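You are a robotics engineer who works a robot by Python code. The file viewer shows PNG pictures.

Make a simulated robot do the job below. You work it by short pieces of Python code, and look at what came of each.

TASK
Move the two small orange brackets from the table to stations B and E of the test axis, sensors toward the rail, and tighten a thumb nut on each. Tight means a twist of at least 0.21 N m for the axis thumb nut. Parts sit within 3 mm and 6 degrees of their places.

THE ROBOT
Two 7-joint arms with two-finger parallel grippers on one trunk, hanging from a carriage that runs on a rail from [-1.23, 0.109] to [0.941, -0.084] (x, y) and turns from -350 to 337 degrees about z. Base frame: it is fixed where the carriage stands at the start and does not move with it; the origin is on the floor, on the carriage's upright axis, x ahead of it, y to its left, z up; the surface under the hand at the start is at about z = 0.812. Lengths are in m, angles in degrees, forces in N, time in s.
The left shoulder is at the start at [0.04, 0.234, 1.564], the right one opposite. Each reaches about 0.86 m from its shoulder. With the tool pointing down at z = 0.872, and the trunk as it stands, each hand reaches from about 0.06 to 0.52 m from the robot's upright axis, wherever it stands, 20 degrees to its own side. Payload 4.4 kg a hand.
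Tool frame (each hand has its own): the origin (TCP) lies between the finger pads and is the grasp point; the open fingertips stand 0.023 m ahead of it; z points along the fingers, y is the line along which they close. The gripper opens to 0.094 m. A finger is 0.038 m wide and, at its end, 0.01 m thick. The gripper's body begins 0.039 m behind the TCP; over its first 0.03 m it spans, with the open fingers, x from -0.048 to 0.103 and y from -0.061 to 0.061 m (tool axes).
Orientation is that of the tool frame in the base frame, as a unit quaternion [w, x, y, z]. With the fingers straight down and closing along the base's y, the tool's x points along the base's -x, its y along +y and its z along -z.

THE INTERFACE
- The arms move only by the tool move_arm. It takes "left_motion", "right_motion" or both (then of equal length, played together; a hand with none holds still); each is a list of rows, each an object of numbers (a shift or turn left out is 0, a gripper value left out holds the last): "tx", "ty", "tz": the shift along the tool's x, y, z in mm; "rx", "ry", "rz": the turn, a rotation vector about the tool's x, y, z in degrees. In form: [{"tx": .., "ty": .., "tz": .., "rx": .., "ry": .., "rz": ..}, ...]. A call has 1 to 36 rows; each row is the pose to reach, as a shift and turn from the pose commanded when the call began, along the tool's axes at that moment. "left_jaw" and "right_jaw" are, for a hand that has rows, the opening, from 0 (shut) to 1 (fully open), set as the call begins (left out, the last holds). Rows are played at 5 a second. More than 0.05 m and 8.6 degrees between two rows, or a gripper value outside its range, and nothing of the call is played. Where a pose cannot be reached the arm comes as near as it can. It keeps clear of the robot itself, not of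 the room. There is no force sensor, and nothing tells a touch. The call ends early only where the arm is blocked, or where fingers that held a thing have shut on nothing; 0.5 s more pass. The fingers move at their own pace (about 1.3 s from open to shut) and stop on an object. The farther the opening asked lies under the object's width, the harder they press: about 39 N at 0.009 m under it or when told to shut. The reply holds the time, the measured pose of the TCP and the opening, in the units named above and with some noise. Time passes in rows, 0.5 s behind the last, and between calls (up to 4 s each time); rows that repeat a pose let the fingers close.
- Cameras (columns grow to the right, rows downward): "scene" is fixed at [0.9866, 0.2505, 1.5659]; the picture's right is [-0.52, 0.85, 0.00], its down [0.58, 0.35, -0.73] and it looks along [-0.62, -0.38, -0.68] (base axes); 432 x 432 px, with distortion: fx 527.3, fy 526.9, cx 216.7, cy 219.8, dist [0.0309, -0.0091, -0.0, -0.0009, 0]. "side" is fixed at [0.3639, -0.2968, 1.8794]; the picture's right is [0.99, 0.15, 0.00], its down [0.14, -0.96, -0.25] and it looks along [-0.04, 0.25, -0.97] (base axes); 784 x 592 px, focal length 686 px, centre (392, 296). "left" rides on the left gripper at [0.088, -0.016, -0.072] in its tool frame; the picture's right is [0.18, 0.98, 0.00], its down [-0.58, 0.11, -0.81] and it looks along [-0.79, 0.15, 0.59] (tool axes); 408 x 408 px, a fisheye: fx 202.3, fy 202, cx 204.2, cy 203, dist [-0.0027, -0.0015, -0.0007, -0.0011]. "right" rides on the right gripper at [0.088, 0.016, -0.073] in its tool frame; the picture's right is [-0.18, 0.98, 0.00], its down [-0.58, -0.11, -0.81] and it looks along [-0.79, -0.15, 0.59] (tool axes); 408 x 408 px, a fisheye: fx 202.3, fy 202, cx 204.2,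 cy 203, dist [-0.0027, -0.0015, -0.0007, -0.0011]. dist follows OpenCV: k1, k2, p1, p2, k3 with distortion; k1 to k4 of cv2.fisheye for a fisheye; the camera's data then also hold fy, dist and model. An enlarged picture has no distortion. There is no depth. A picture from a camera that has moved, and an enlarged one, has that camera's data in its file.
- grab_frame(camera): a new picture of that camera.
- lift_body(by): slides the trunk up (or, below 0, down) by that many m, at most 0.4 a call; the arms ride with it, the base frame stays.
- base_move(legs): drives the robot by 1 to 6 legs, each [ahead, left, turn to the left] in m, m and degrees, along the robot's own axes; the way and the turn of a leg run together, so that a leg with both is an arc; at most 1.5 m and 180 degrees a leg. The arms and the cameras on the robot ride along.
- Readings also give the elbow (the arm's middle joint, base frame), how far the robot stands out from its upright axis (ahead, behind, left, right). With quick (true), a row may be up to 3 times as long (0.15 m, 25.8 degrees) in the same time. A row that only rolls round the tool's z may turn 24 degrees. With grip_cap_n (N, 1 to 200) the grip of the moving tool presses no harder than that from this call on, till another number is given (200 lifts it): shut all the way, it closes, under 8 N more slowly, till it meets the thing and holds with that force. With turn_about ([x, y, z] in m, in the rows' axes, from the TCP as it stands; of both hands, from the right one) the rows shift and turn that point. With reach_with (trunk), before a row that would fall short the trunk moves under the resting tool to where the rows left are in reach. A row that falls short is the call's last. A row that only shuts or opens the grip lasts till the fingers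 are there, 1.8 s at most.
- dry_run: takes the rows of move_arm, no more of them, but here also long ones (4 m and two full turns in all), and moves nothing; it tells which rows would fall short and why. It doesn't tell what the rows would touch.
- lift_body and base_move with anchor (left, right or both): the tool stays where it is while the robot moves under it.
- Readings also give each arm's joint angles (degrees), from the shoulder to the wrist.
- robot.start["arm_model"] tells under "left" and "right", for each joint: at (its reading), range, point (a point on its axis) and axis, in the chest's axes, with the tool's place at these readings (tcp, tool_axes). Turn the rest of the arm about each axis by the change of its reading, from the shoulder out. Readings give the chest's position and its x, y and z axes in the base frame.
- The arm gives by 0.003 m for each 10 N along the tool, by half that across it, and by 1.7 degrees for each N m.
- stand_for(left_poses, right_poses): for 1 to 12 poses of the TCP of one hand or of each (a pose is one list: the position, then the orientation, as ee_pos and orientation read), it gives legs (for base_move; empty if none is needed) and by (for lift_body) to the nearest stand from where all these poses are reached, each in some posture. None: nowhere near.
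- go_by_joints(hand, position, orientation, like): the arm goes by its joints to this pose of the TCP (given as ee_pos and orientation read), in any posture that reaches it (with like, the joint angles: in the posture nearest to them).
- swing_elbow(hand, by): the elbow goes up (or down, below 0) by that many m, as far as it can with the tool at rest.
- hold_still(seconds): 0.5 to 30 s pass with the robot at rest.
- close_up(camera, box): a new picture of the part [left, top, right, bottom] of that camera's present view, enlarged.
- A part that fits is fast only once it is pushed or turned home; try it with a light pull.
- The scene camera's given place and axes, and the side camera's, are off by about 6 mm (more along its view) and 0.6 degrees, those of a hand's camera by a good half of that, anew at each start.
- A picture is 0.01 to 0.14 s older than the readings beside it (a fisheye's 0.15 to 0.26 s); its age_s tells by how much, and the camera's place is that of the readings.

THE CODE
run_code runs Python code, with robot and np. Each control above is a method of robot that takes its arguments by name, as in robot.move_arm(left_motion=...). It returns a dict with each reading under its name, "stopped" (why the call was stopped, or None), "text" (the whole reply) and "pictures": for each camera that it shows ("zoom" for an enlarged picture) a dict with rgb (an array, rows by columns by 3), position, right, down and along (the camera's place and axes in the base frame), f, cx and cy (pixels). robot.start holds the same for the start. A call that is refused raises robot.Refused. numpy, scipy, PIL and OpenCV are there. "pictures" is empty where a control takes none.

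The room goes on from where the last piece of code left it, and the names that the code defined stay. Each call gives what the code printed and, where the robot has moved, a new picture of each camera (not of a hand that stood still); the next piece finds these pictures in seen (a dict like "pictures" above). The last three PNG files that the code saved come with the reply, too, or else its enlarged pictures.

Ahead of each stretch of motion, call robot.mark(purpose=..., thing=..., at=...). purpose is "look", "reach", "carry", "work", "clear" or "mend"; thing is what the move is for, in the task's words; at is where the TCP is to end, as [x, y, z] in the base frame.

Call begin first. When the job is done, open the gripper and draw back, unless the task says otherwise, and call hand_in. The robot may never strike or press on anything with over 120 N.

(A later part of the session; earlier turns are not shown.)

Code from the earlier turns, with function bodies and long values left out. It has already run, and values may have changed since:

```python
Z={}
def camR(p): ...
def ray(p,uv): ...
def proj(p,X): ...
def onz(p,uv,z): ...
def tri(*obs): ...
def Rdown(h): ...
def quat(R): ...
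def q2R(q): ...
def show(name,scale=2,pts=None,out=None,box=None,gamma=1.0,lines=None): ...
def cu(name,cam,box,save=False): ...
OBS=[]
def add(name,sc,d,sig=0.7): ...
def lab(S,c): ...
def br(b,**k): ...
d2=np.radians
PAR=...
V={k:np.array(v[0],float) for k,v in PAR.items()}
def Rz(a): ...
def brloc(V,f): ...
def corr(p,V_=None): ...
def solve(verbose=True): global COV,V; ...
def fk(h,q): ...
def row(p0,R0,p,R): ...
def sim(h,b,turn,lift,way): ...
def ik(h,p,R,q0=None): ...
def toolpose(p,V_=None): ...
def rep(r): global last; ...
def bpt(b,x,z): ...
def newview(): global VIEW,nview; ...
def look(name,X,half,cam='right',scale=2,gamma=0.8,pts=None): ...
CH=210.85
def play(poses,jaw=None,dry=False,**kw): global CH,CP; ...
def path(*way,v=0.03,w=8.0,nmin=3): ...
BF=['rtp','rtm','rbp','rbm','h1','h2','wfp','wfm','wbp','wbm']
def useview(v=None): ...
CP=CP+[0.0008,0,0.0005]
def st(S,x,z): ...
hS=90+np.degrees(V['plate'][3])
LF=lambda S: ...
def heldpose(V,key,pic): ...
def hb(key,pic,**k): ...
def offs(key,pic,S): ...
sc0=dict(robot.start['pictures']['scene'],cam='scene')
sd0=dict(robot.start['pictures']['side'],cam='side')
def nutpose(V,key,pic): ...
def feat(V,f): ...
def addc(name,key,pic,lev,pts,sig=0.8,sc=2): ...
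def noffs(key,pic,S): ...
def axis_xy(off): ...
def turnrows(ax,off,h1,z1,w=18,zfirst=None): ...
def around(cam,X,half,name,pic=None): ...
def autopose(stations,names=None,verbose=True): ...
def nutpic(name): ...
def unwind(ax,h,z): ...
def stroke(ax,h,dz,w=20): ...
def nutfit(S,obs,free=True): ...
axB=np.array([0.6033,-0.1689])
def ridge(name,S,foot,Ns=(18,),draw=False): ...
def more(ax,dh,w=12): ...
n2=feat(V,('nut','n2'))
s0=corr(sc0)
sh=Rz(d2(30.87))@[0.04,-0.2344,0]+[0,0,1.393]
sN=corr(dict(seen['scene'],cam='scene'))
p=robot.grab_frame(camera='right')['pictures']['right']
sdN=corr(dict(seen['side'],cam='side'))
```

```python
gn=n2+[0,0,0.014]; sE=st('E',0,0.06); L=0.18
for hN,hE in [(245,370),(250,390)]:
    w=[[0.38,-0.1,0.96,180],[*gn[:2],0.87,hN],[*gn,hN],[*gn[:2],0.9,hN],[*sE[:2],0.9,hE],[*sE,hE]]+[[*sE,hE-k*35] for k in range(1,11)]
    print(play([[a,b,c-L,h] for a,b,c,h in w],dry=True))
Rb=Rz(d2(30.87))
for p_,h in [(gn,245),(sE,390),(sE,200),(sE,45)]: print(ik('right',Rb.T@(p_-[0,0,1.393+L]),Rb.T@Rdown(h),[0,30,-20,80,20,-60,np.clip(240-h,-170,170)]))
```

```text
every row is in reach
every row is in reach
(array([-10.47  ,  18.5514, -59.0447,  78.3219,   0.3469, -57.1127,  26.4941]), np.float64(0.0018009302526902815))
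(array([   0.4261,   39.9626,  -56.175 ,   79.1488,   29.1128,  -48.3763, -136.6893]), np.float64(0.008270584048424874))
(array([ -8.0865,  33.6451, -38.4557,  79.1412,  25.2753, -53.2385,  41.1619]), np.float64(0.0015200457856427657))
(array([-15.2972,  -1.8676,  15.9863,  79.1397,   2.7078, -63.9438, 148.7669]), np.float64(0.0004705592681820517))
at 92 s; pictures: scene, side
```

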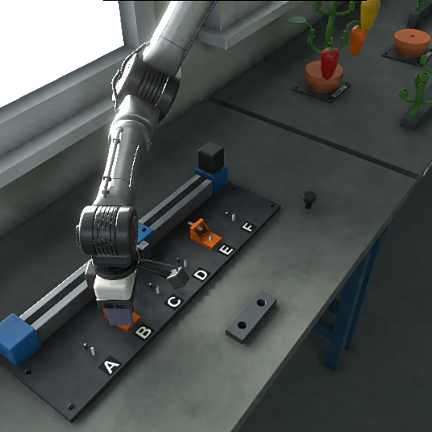

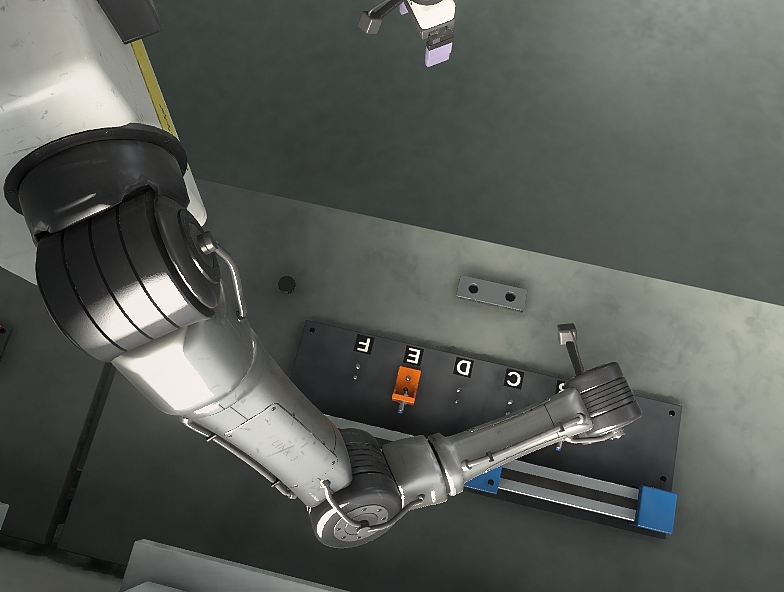

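```python
robot.mark(purpose='clear',thing='thumb nut at station B',at=[*map(float,axB),float(CP[2]+L)])
r=robot.lift_body(by=L); rep(r); assert not r['stopped']
CP=CP+[0,0,L]
hN=245
pp=path([0.42,-0.08,0.91,170],[*gn[:2],0.90,hN-10],[*gn[:2],0.89,hN],[*gn[:2],0.867,hN],v=0.035,w=8.4)+[[*gn[:2],0.8655,hN]]
print(len(pp)); t=play(pp,dry=True); print(t); assert 'every row' in t
robot.mark(purpose='reach',thing='second thumb nut',at=gn.tolist())
r=play(pp,jaw=0.52); print(r['right_elbow'])
look('v29a',n2-[0,0,0.012],42,gamma=0.6,pts=[n2]); look('v29e',n2+[0,0,0.005],36,cam='scene',pts=[n2]); look('v29f',st('B',0.0,0.02),36,cam='scene',pts=[st('B',0,0)+Rz(d2(hS))@brloc(V,f) for f in BF if f[0]!='h'])
```

```text
t 94.5 stop None pos [0.6026, -0.1693, 1.0506] head 118.92 z [ 0.0007 -0.0027 -1.    ] w 0.0457 q [6.6, 32.6, -5.3, 80.5, 32.8, -85.9, 91.1] chest [0.0011, -0.0008, 1.5732]
19
every row is in reach
cmd [ 0.153  -0.0306  0.8655] 245.0
t 98.8 stop None pos [0.153, -0.031, 0.8639] head -115.07 z [ 0.0006  0.0028 -1.    ] w 0.0485 q [-8.5, 21.3, -63.7, 82.7, 1.7, -59.8, 30.6] chest [0.0012, -0.0008, 1.5735]
["right joints allow a turn about the tool's z of: [150.0, -270.0]"]
[0.1776, -0.2964, 1.2174]
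at 99 s; pictures: scene, right, left, side, v29a_x.png, v29e_x.png, v29f_x.png
```

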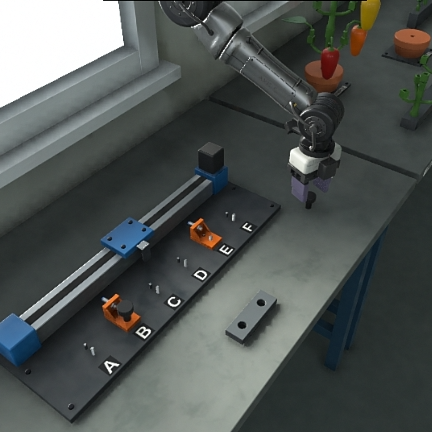

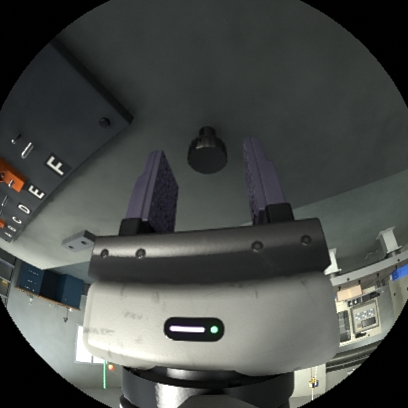

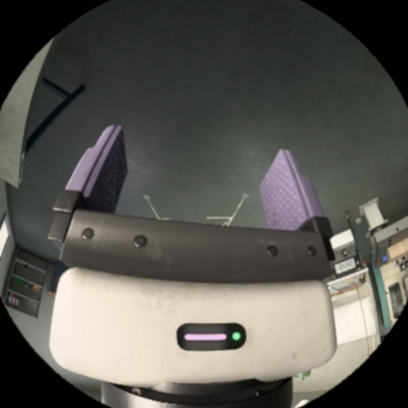

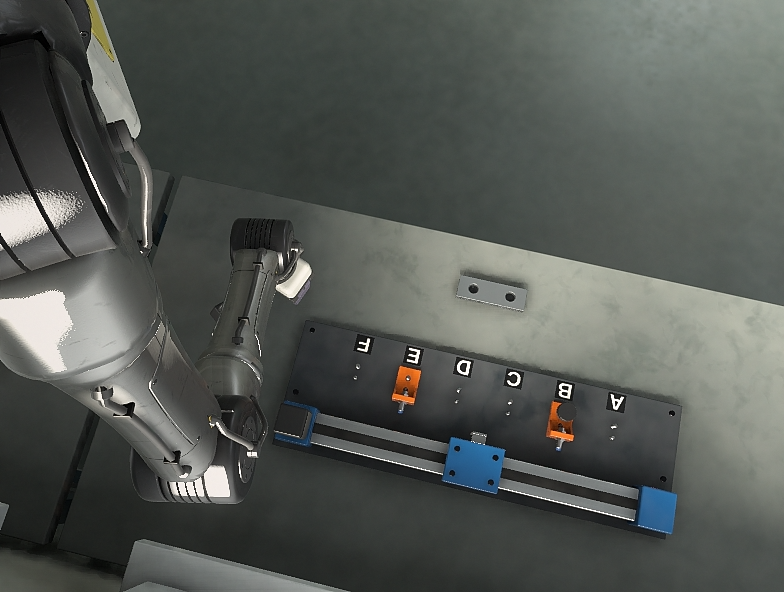

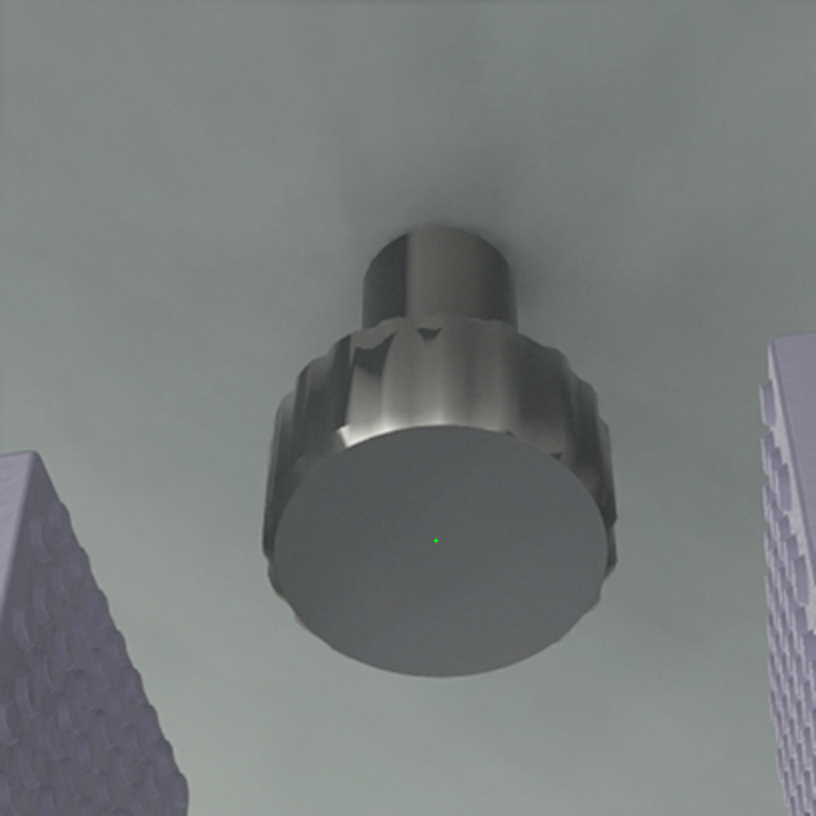

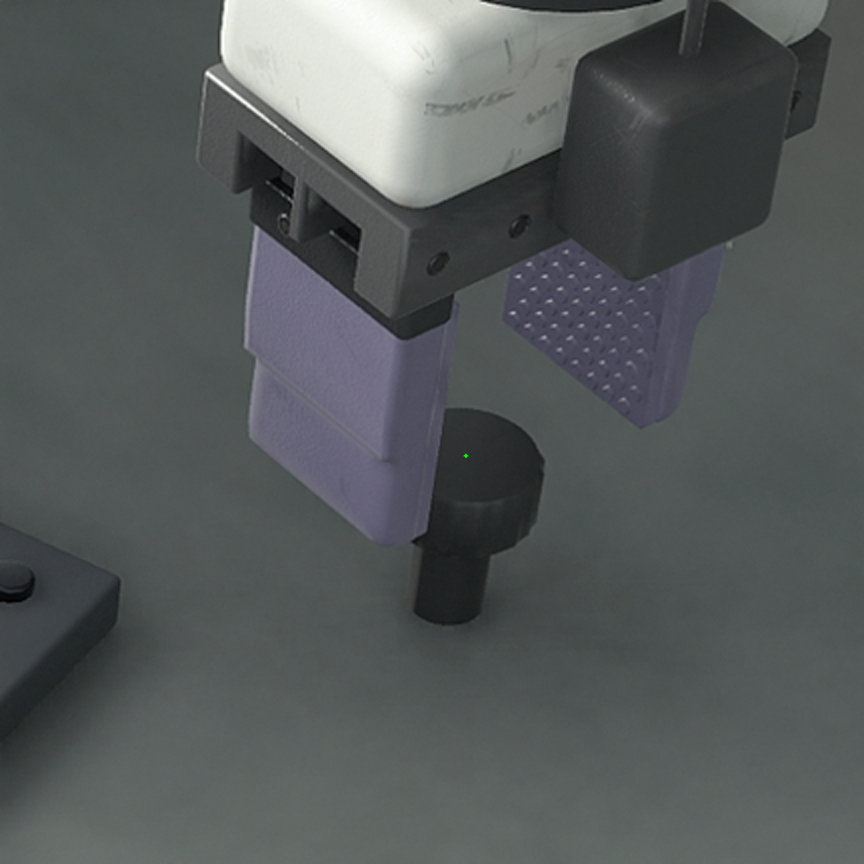

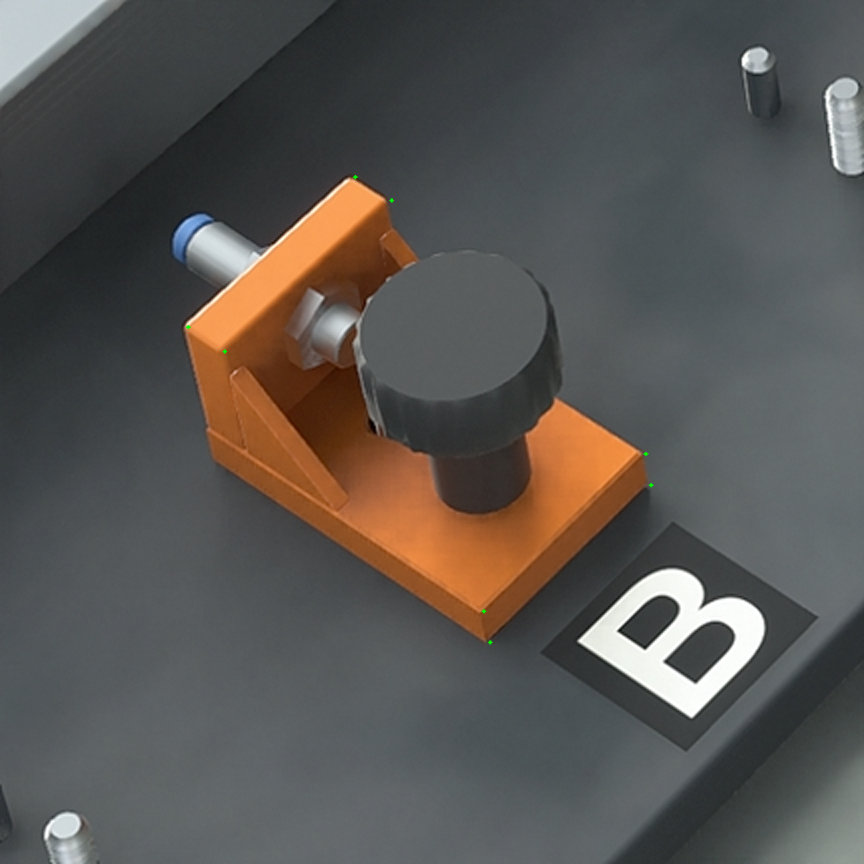

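```python
keep={k:v for k,v in V.items() if k not in PAR}
useview()
addc('v29a','n2',None,'top',[(441,426),(274,553),(608,553),(441,677),(335,452),(550,455),(335,649),(548,649)])
addc('v29a','n2',None,'bot',[(438,225),(390,241),(488,242)])
addc('v28e','n2',None,'top',[(478,311),(482,406),(405,357),(555,362)])
solve(False); V.update(keep)
tp,Rt=toolpose('v29a'); n2=feat(V,('nut','n2')); e=Rt.T@(n2-tp)*1000; print(tp,CP,e)
assert np.linalg.norm(e[:2])<4 and abs(e[2]-31)<3
G=CP+(n2+[0,0,0.0145]-tp)
r=play([[*G[:2],G[2]+z,CH] for z in (0.011,0.004,0)])
r=play([[*G,CH]],jaw=0.0)
nutpic('n30')
```

```text
[ 0.1524 -0.0311  0.862 ] [ 0.153  -0.0306  0.8655] [-1.0876 -0.1788 28.1861]
cmd [ 0.1537 -0.0296  0.8518] 245.0
t 99.9 stop None pos [0.1535, -0.031, 0.8522] head -115.07 z [ 0.0006  0.0028 -1.    ] w 0.0485 q [-8.1, 20.2, -63.7, 79.4, 1.6, -57.6, 30.4] chest [0.0011, -0.0008, 1.5735]
["right joints allow a turn about the tool's z of: [150.0, -270.0]"]
cmd [ 0.1537 -0.0296  0.8518] 245.0
t 101.4 stop None pos [0.1536, -0.0312, 0.8521] head -115.07 z [ 0.0006  0.0028 -1.    ] w 0.0263 q [-8.1, 20.2, -63.7, 79.4, 1.6, -57.7, 30.4] chest [0.0011, -0.0008, 1.5735]
["right joints allow a turn about the tool's z of: [150.0, -270.0]"]
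at 101 s; pictures: scene, right, side, n30_x.png
```

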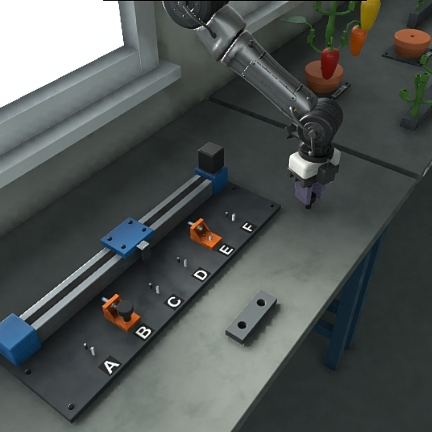

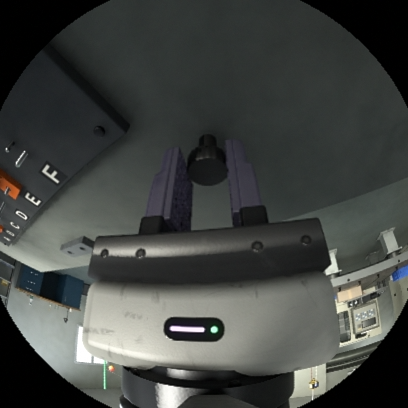

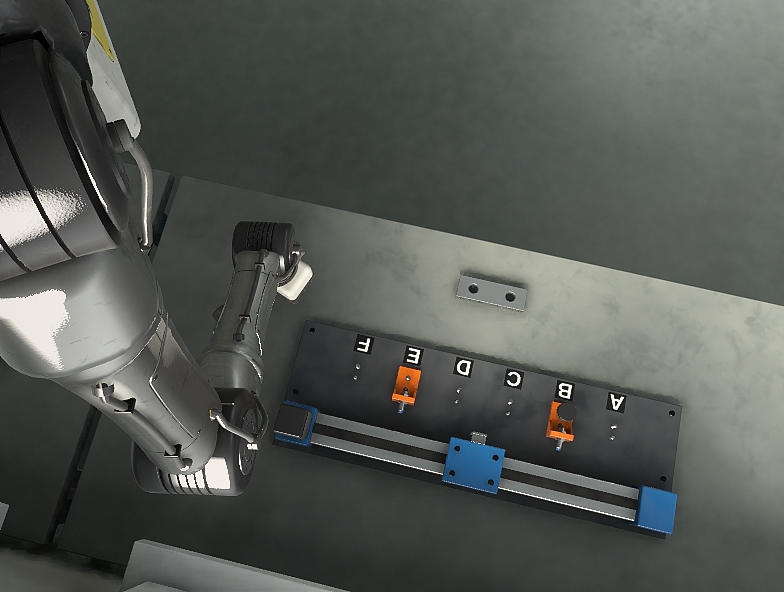

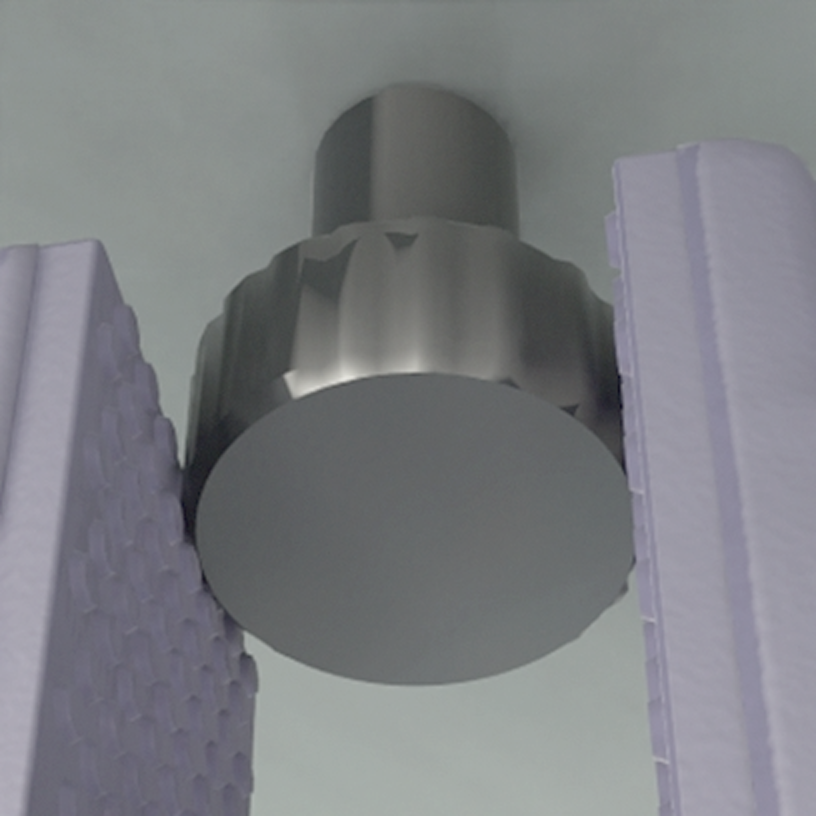

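```python
PAR['hn2']=([0,0,0.020,0,0],[.002,.0003,.003,d2(1),d2(.5)])
Z['n30']['view']='none'
addc('n30','hn2','n30','top',[(417,373),(197,533),(417,686),(280,407),(560,410),(280,650),(555,651)])
addc('n30','hn2','n30','bot',[(414,83),(350,108),(480,107),(323,140),(506,138)])
solve(False); V.update(keep); print(V['hn2']*1000,V['hn1']*1000)
```

```text
[-1.2684 -0.0471 21.4915 -5.4958 -1.3083] [-1.2023 -0.0357 17.8778 -7.6032  1.839 ]
at 101 s; pictures: none, as the robot has not moved
```

```python
hh=380; sE=st('E',0,0.0166+0.0515+0.0062)+Rdown(hh)[:,0]*0.0011+[0.0002,0.0003,0]
pp=path([*CP[:2],0.915,CH],[*CP[:2],0.905,CH+10],[*sE[:2],0.908,hh-10],[*sE[:2],0.903,hh],[*sE[:2],sE[2]+0.0015,hh],v=0.026,w=8.4)+[[*sE,hh]]
t=play(pp,dry=True); print(len(pp),t); assert 'every row' in t
robot.mark(purpose='carry',thing='second thumb nut to the stud at station E',at=(sE-[0,0,0.0095]).tolist())
r=play(pp); print(r['right_elbow'])
autopose('DEF')
look('v31a',st('E',0,0.03),50,gamma=0.6); look('v31e',st('E',0,0.02),36,cam='scene',gamma=.6); look('v31b',st('D',0.015,0),40)
```

```text
20 every row is in reach
cmd [ 0.3652 -0.1476  0.8853] 380.0
t 105.7 stop None pos [0.364, -0.1493, 0.8844] head 19.92 z [ 0.0023 -0.0016 -1.    ] w 0.0263 q [33.0, 44.5, -110.6, 82.5, 31.2, -35.7, -90.1] chest [0.0002, 0.0002, 1.5744]
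["right joints allow a turn about the tool's z of: [360.0, -120.0]"]
[0.4074, -0.3094, 1.3265]
right37 tcp [ 365.41 -149.61  884.43] head 19.897 z [ 0.0009 -0.0041 -1.    ] {'right37F': 28, 'right37D': 56, 'right37E': 56} med 0.24
at 106 s; pictures: scene, right, side, v31a_x.png, v31e_x.png, v31b_x.png
```

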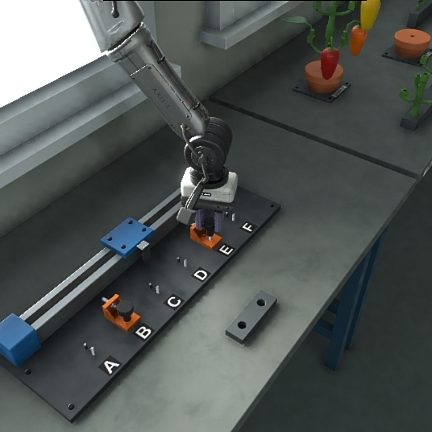

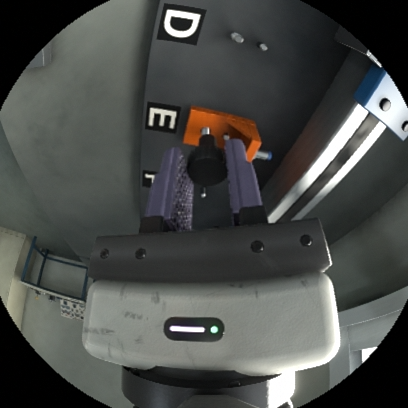

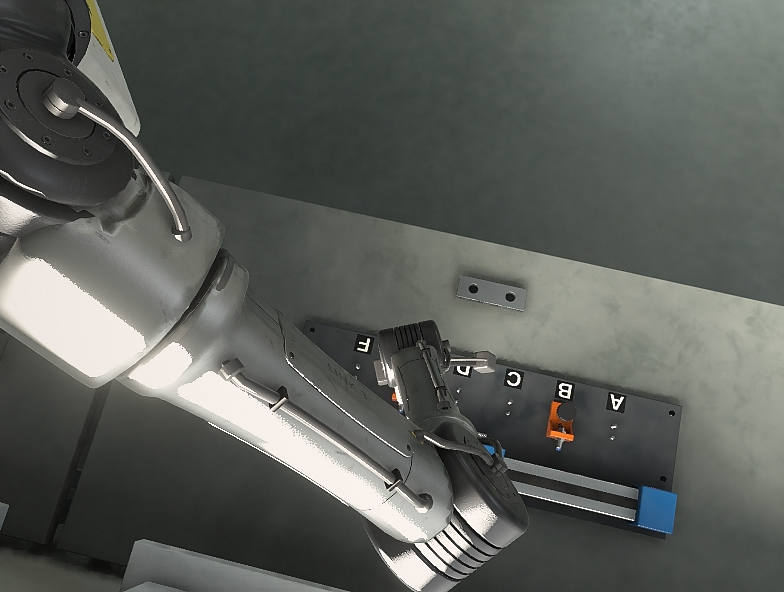

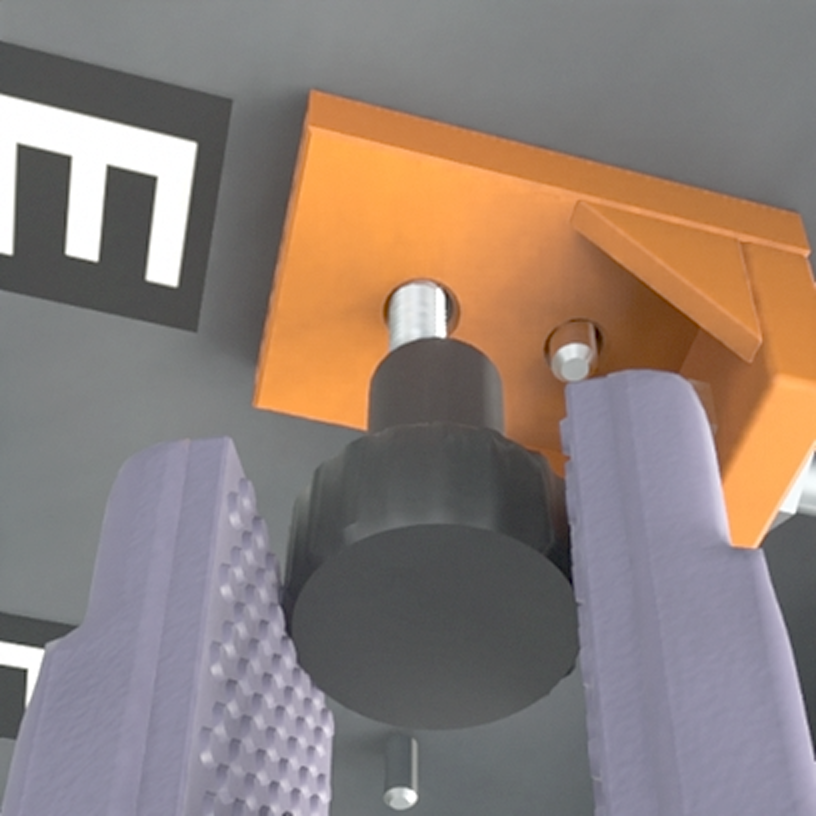

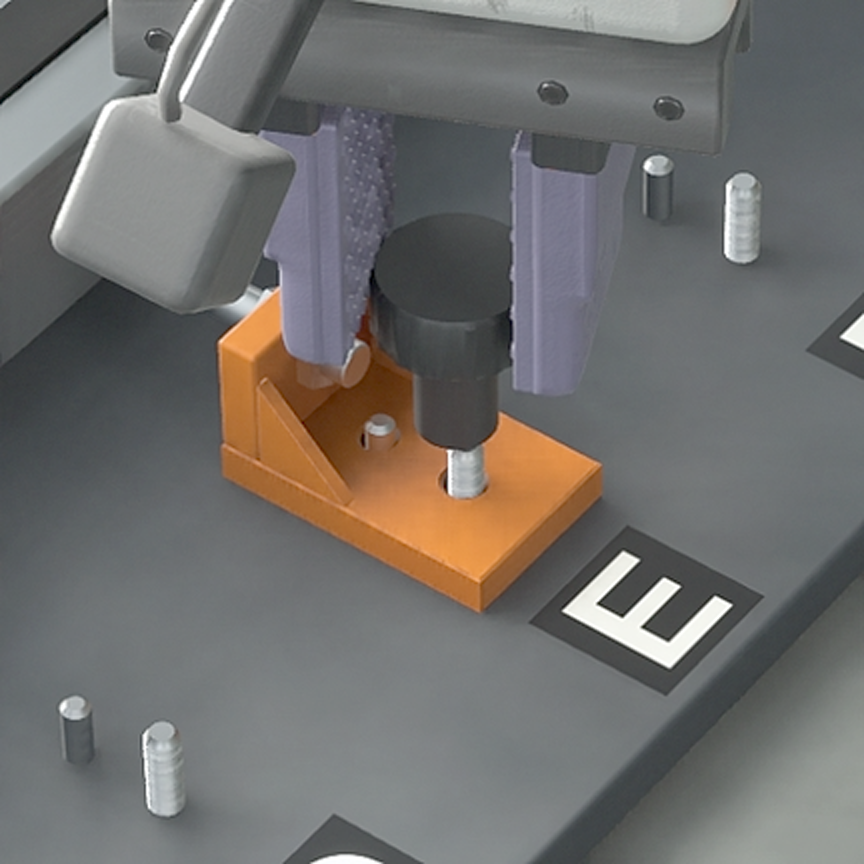

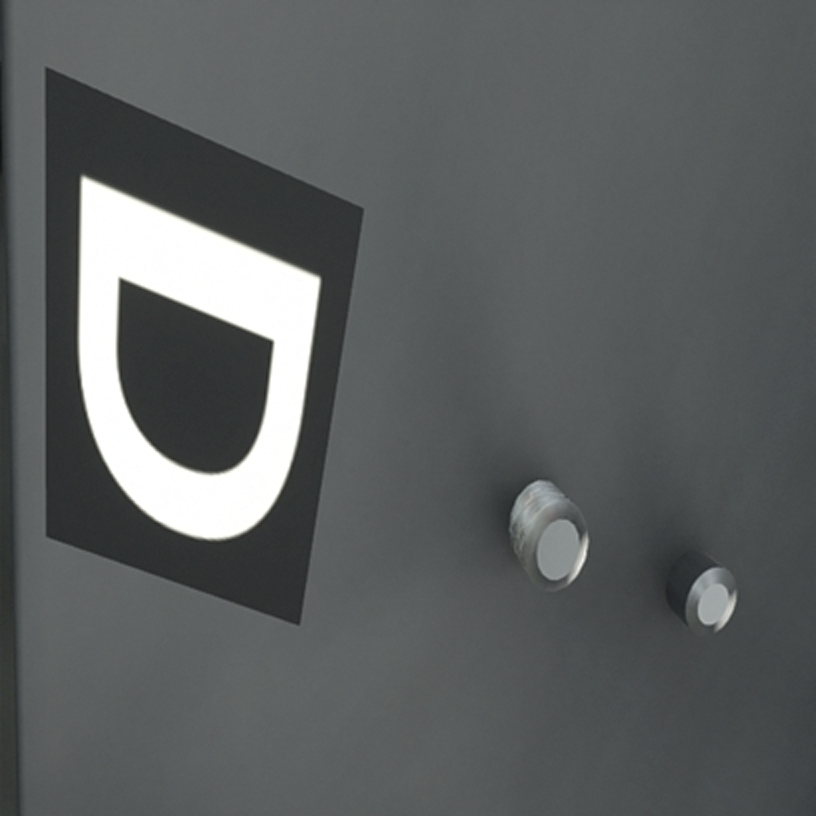

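```python
useview()
add('v31a',2,{**lab('E',[None,None,(232,99),(197,332)]),('pin','E'):(573,369),('pin','F'):(401,803)})
add('v31b',2,{**lab('D',[(46,536),(45,66),(364,209),(300,626)]),('stud','D'):(558,550),('pin','D'):(713,605)})
addc('v31a','hn2','v31a','top',[(435,524),(293,627),(435,729)])
addc('v31a','hn2','v31a','bot',[(435,337),(392,352),(478,351)])
addc('v31e','hn2','v31a','top',[(452,213),(374,267),(452,321)])
addc('v31e','hn2','v31a','bot',[(456,449),(420,432),(492,433)])
solve(False); V.update(keep); d=noffs('hn2','v31a','E')
for o in OBS[-22:]: print(o[0],o[1][:2],(proj(corr(o[0]),feat(V,o[1]))-o[2]).round(1),end='; ')
```

```text
nut in tool [-1.4766 -0.0806 21.6801 -4.2895 -0.9105] foot - stud top [ 0.112  -1.9678  5.0654] axis [-0.0083  0.0018  1.    ] tcp [ 0.3652 -0.1496  0.8843] tcp-stud [ 1.1929 -1.4329 56.7487] toolz [ 0.004  -0.0024 -1.    ] cmd [ 0.3652 -0.1476  0.8853]
v31a ('lab', 'E') [0.  0.3]; v31a ('lab', 'E') [-0.5  0.2]; v31a ('pin', 'E') [ 1.1 -0.2]; v31a ('pin', 'F') [-0.5 -0.3]; v31b ('lab', 'D') [ 0.  -0.1]; v31b ('lab', 'D') [0.3 0.3]; v31b ('lab', 'D') [-0.1 -0.1]; v31b ('lab', 'D') [-0.3 -0.5]; v31b ('stud', 'D') [0.2 0.1]; v31b ('pin', 'D') [ 0.3 -0.1]; v31a ('circ', 'hn2') [0.  0.2]; v31a ('circ', 'hn2') [-0.3 -0. ]; v31a ('circ', 'hn2') [-0.   0.3]; v31a ('circ', 'hn2') [-0.  -0.4]; v31a ('circ', 'hn2') [-0.3 -0.3]; v31a ('circ', 'hn2') [ 0.6 -0.5]; v31e ('circ', 'hn2') [-0.  -0.5]; v31e ('circ', 'hn2') [-0.3  0. ]; v31e ('circ', 'hn2') [-0.  0.]; v31e ('circ', 'hn2') [0.  0.1]; v31e ('circ', 'hn2') [-0.9  0.3]; v31e ('circ', 'hn2') [0. 0.];
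at 106 s; pictures: none, as the robot has not moved
```

```python
T=CP-d
r=play([[*T[:2],T[2]+z,CH] for z in (0.004,0.002,0.0,-0.002,-0.004)])
autopose('DEF'); nutpic('n32'); noffs('hn2','n32','E'); look('v32e',st('E',0,0.02),36,cam='scene',gamma=.6)
```

```text
cmd [ 0.3651 -0.1457  0.8762] 380.0
t 107.0 stop None pos [0.3646, -0.1477, 0.8756] head 19.81 z [ 0.0046 -0.0033 -1.    ] w 0.0263 q [32.5, 43.2, -110.5, 80.3, 31.5, -34.8, -90.2] chest [0.0004, 0.0001, 1.5745]
["right joints allow a turn about the tool's z of: [360.0, -120.0]"]
right38 tcp [ 364.69 -147.28  875.72] head 20.003 z [ 0.0042 -0.0038 -1.    ] {'right38F': 23, 'right38E': 56, 'right38D': 56} med 0.28
nut in tool [-1.4766 -0.0806 21.6801 -4.2895 -0.9105] foot - stud top [-0.388   0.3044 -3.5465] axis [-0.0085  0.0032  1.    ] tcp [ 0.3647 -0.1473  0.8757] tcp-stud [ 0.6816  0.9136 48.1362] toolz [ 0.0042 -0.0038 -1.    ] cmd [ 0.3651 -0.1457  0.8762]
at 107 s; pictures: scene, right, side, n32_x.png, v32e_x.png
```

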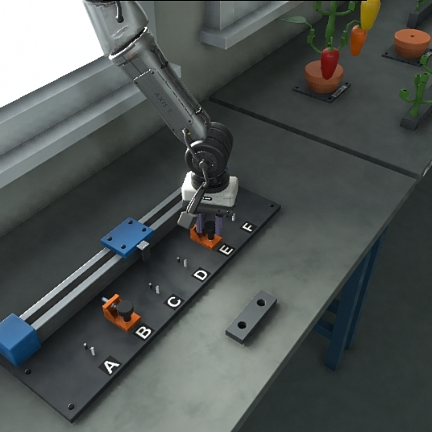

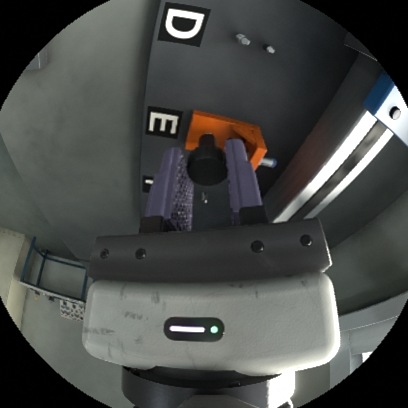

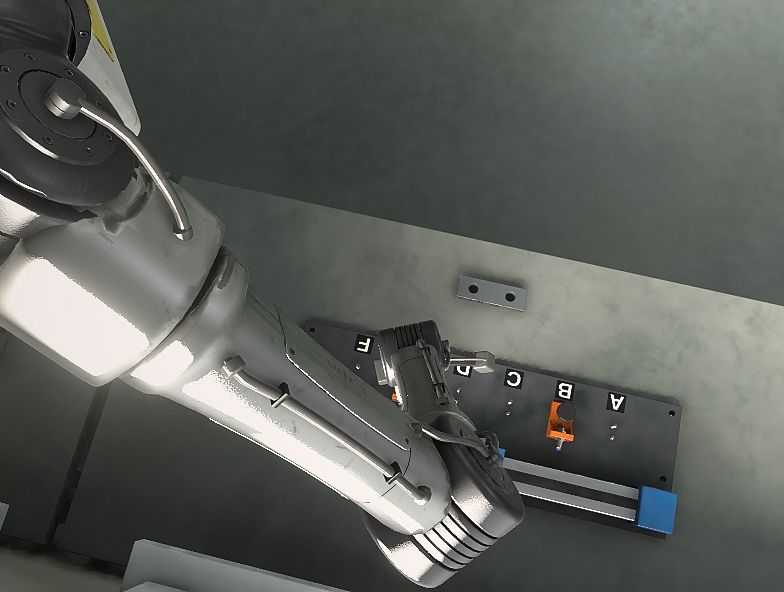

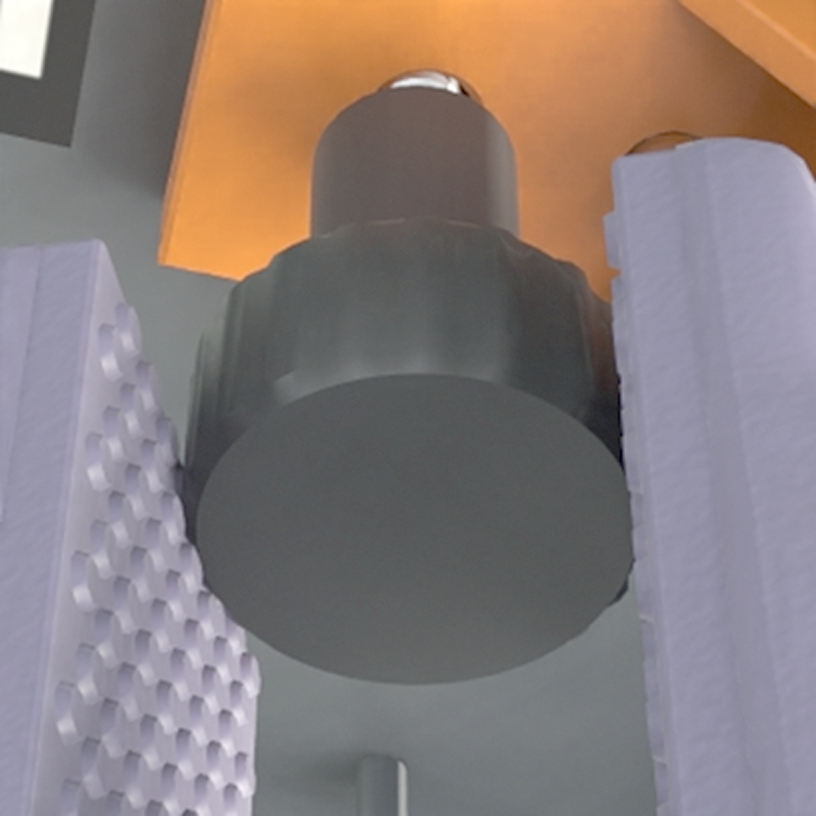

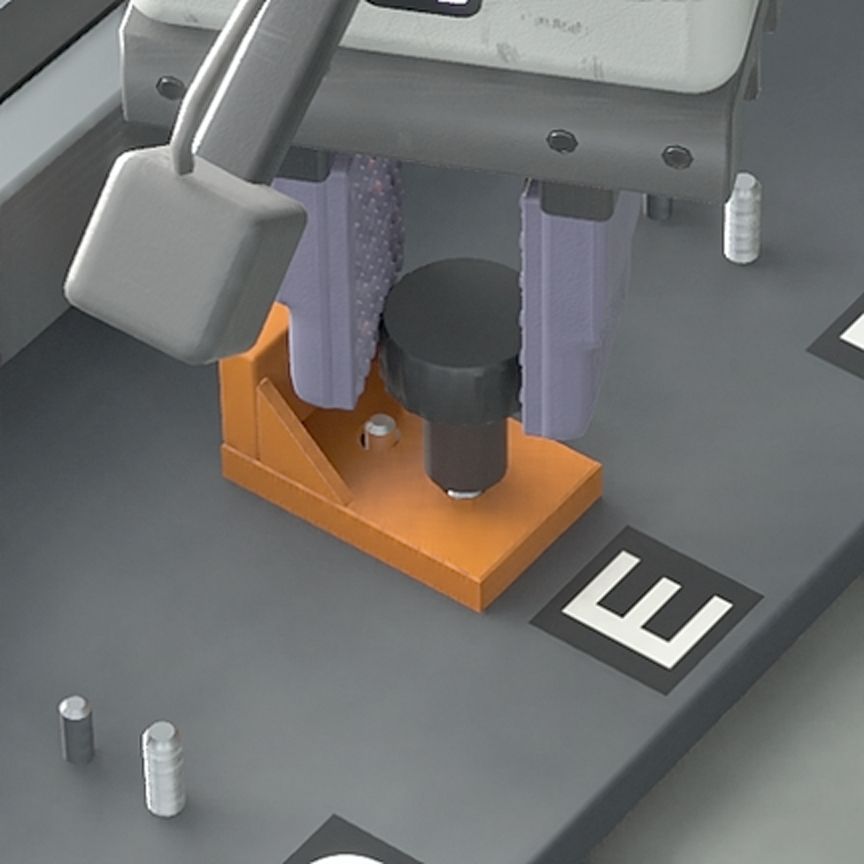

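```python
sxy=feat(V,('studb','E'))[:2]
def axE(h): return sxy+np.array([np.interp(h,[50,380],[0.0004,0.0002]),np.interp(h,[50,380],[0.0003,0.0016])])
_turnrows=turnrows
def turnrows(ax,off,h1,z1,w=18,zfirst=None):
    if not callable(ax): return _turnrows(ax,off,h1,z1,w,zfirst)
    return [[*(np.array(q[:2])+ax(q[3])),q[2],q[3]] for q in _turnrows(np.zeros(2),off,h1,z1,w,zfirst)]
pp=turnrows(axE,-0.0012,45,CP[2]-0.0042,zfirst=CP[2]-0.0032,w=19); print(CP,np.array(pp[0])); t=play(pp,dry=True); print(t); assert 'every row' in t
robot.mark(purpose='work',thing='thumb nut at station E',at=[*map(float,pp[-1][:3])])
r=play(pp); print(r['right_elbow'])
autopose('DEF'); nutpic('n33'); noffs('hn2','n33','E'); look('v33e',st('E',0,0.02),36,cam='scene',gamma=.6)
```

```text
[ 0.3651 -0.1457  0.8762] [  0.3654  -0.1464   0.8746 372.7174]
every row is in reach
cmd [ 0.3653 -0.147   0.872 ] 45.0
t 111.6 stop None pos [0.364, -0.1465, 0.8747] head 45.13 z [-0.0026  0.0011 -1.    ] w 0.0262 q [-16.5, 2.5, 9.7, 80.0, 5.8, -64.3, 154.6] chest [0.0004, 0.0002, 1.5741]
["right joints allow a turn about the tool's z of: [30.0, -360.0]"]
[0.0985, -0.2385, 1.2086]
right39 tcp [ 364.86 -147.79  873.15] head 45.315 z [ 0.0006  0.0062 -1.    ] {'right39E': 56, 'right39D': 56, 'right39F': 55} med 0.24
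nut in tool [-1.4766 -0.0806 21.6801 -4.2895 -0.9105] foot - stud top [-0.1019 -0.1909 -6.1214] axis [-0.0043 -0.0086  1.    ] tcp [ 0.3649 -0.1478  0.8732] tcp-stud [ 0.8525  0.4095 45.5637] toolz [ 0.0006  0.0062 -1.    ] cmd [ 0.3653 -0.147   0.872 ]
at 112 s; pictures: scene, right, side, n33_x.png, v33e_x.png
```

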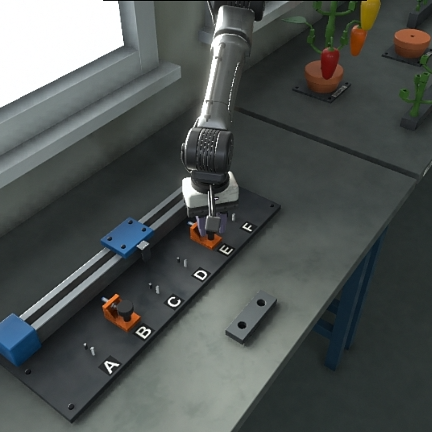

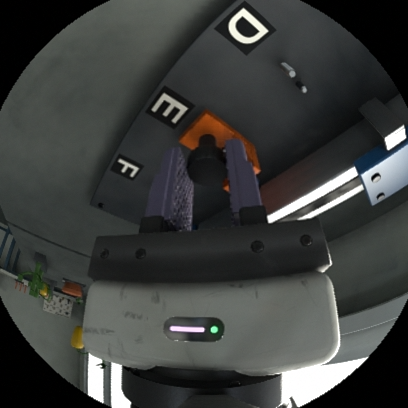

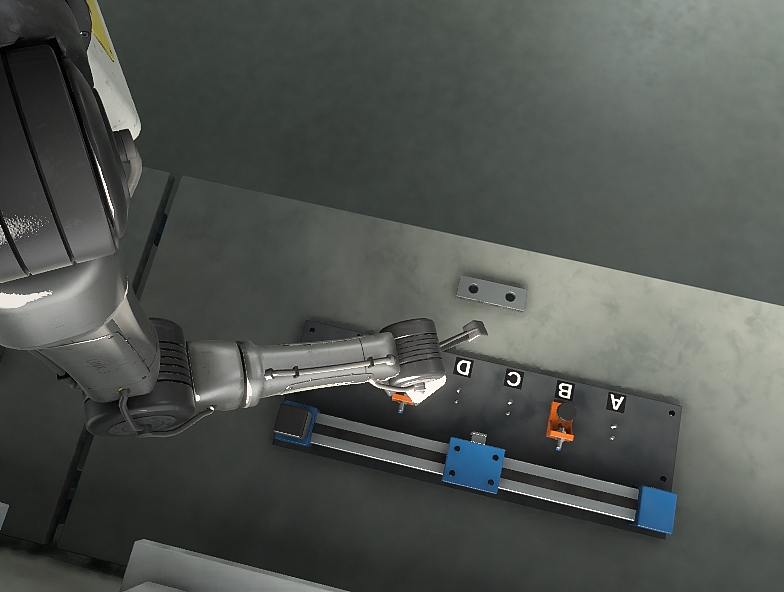

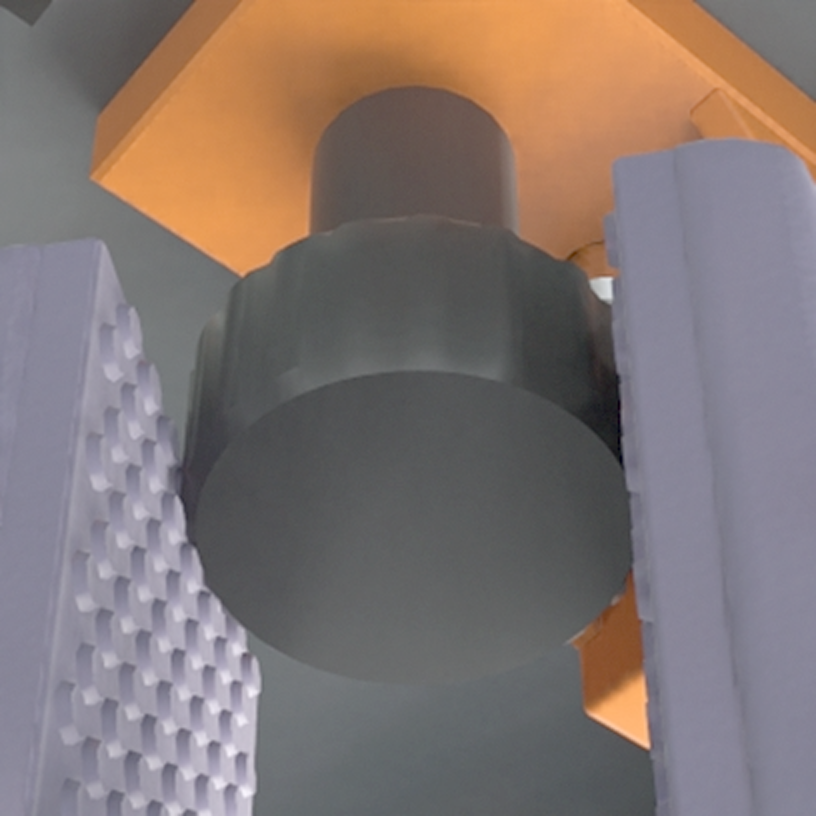

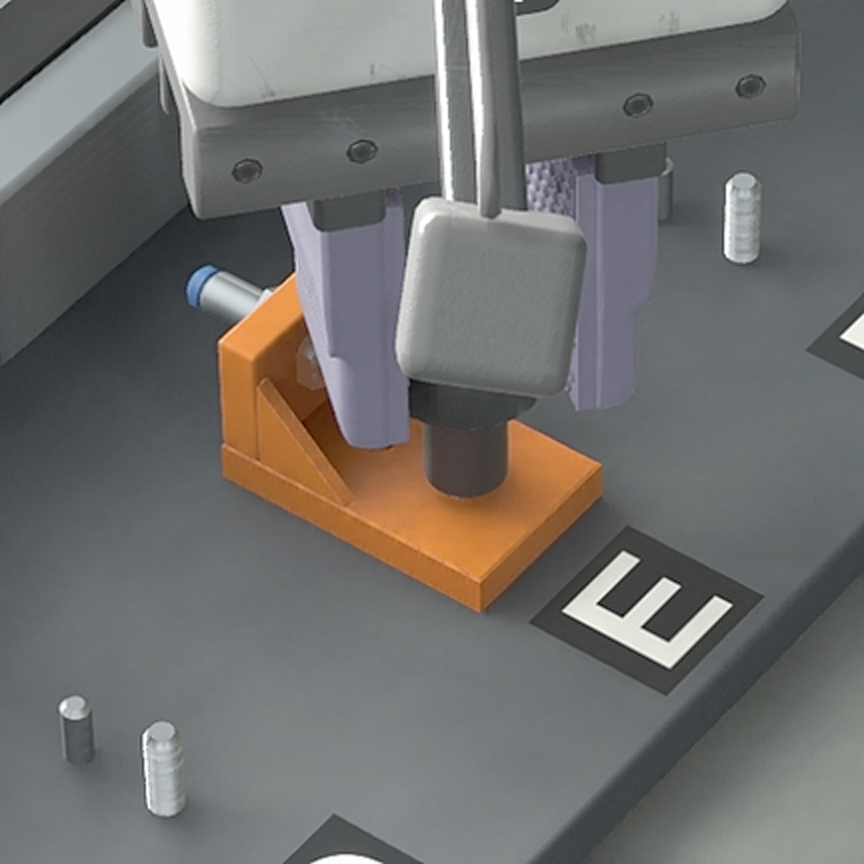

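```python
nutfit('E',[('v33e','bot',[(466,497)])],False)
r=unwind(axE,440,0.8705); autopose('DEF'); nutpic('n34'); look('v34e',st('E',0,0.02),36,cam='scene',gamma=0.6)
r=stroke(axE,48,0.0011); autopose('DEF'); nutpic('n35')
print(ridge('n34','E',.011,(20,)),ridge('n35','E',.010,(20,)))
```

```text
nut foot rel. stud base (mm) [ 0.      0.     11.4878] rms 4.338385657113626e-13
cmd [ 0.3642 -0.1466  0.8705] 440.0
t 116.7 stop None pos [0.3639, -0.1474, 0.8705] head 80.18 z [ 0.0028 -0.0002 -1.    ] w 0.0362 q [41.5, 38.6, -128.0, 78.9, 28.9, -29.2, -135.4] chest [0.0003, 0.0003, 1.5743]
["right joints allow a turn about the tool's z of: [360.0, -60.0]"]
[0.4288, -0.266, 1.3298]
right40 tcp [ 363.87 -150.62  868.25] head 79.881 z [ 0.0051  0.0098 -0.9999] {'right40D': 56, 'right40F': 56, 'right40E': 56} med 0.25
cmd [ 0.3644 -0.1479  0.8694] 48.0
t 122.5 stop None pos [0.3629, -0.1487, 0.8694] head 47.65 z [ 0.0018  0.0008 -1.    ] w 0.0261 q [-15.9, 0.5, 12.5, 78.8, 4.3, -63.4, 149.3] chest [0.0004, 0.0006, 1.574]
["right joints allow a turn about the tool's z of: [40.0, -360.0]"]
[0.099, -0.2266, 1.2022]
right41 tcp [ 363.44 -149.37  867.7 ] head 48.581 z [ 0.0037  0.0095 -0.9999] {'right41D': 56, 'right41F': 50, 'right41E': 56} med 0.25
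[(20, 0.173, -4.78)] [(20, 0.227, -4.23)]
at 123 s; pictures: scene, right, side, n34_x.png, v34e_x.png, n35_x.png
```

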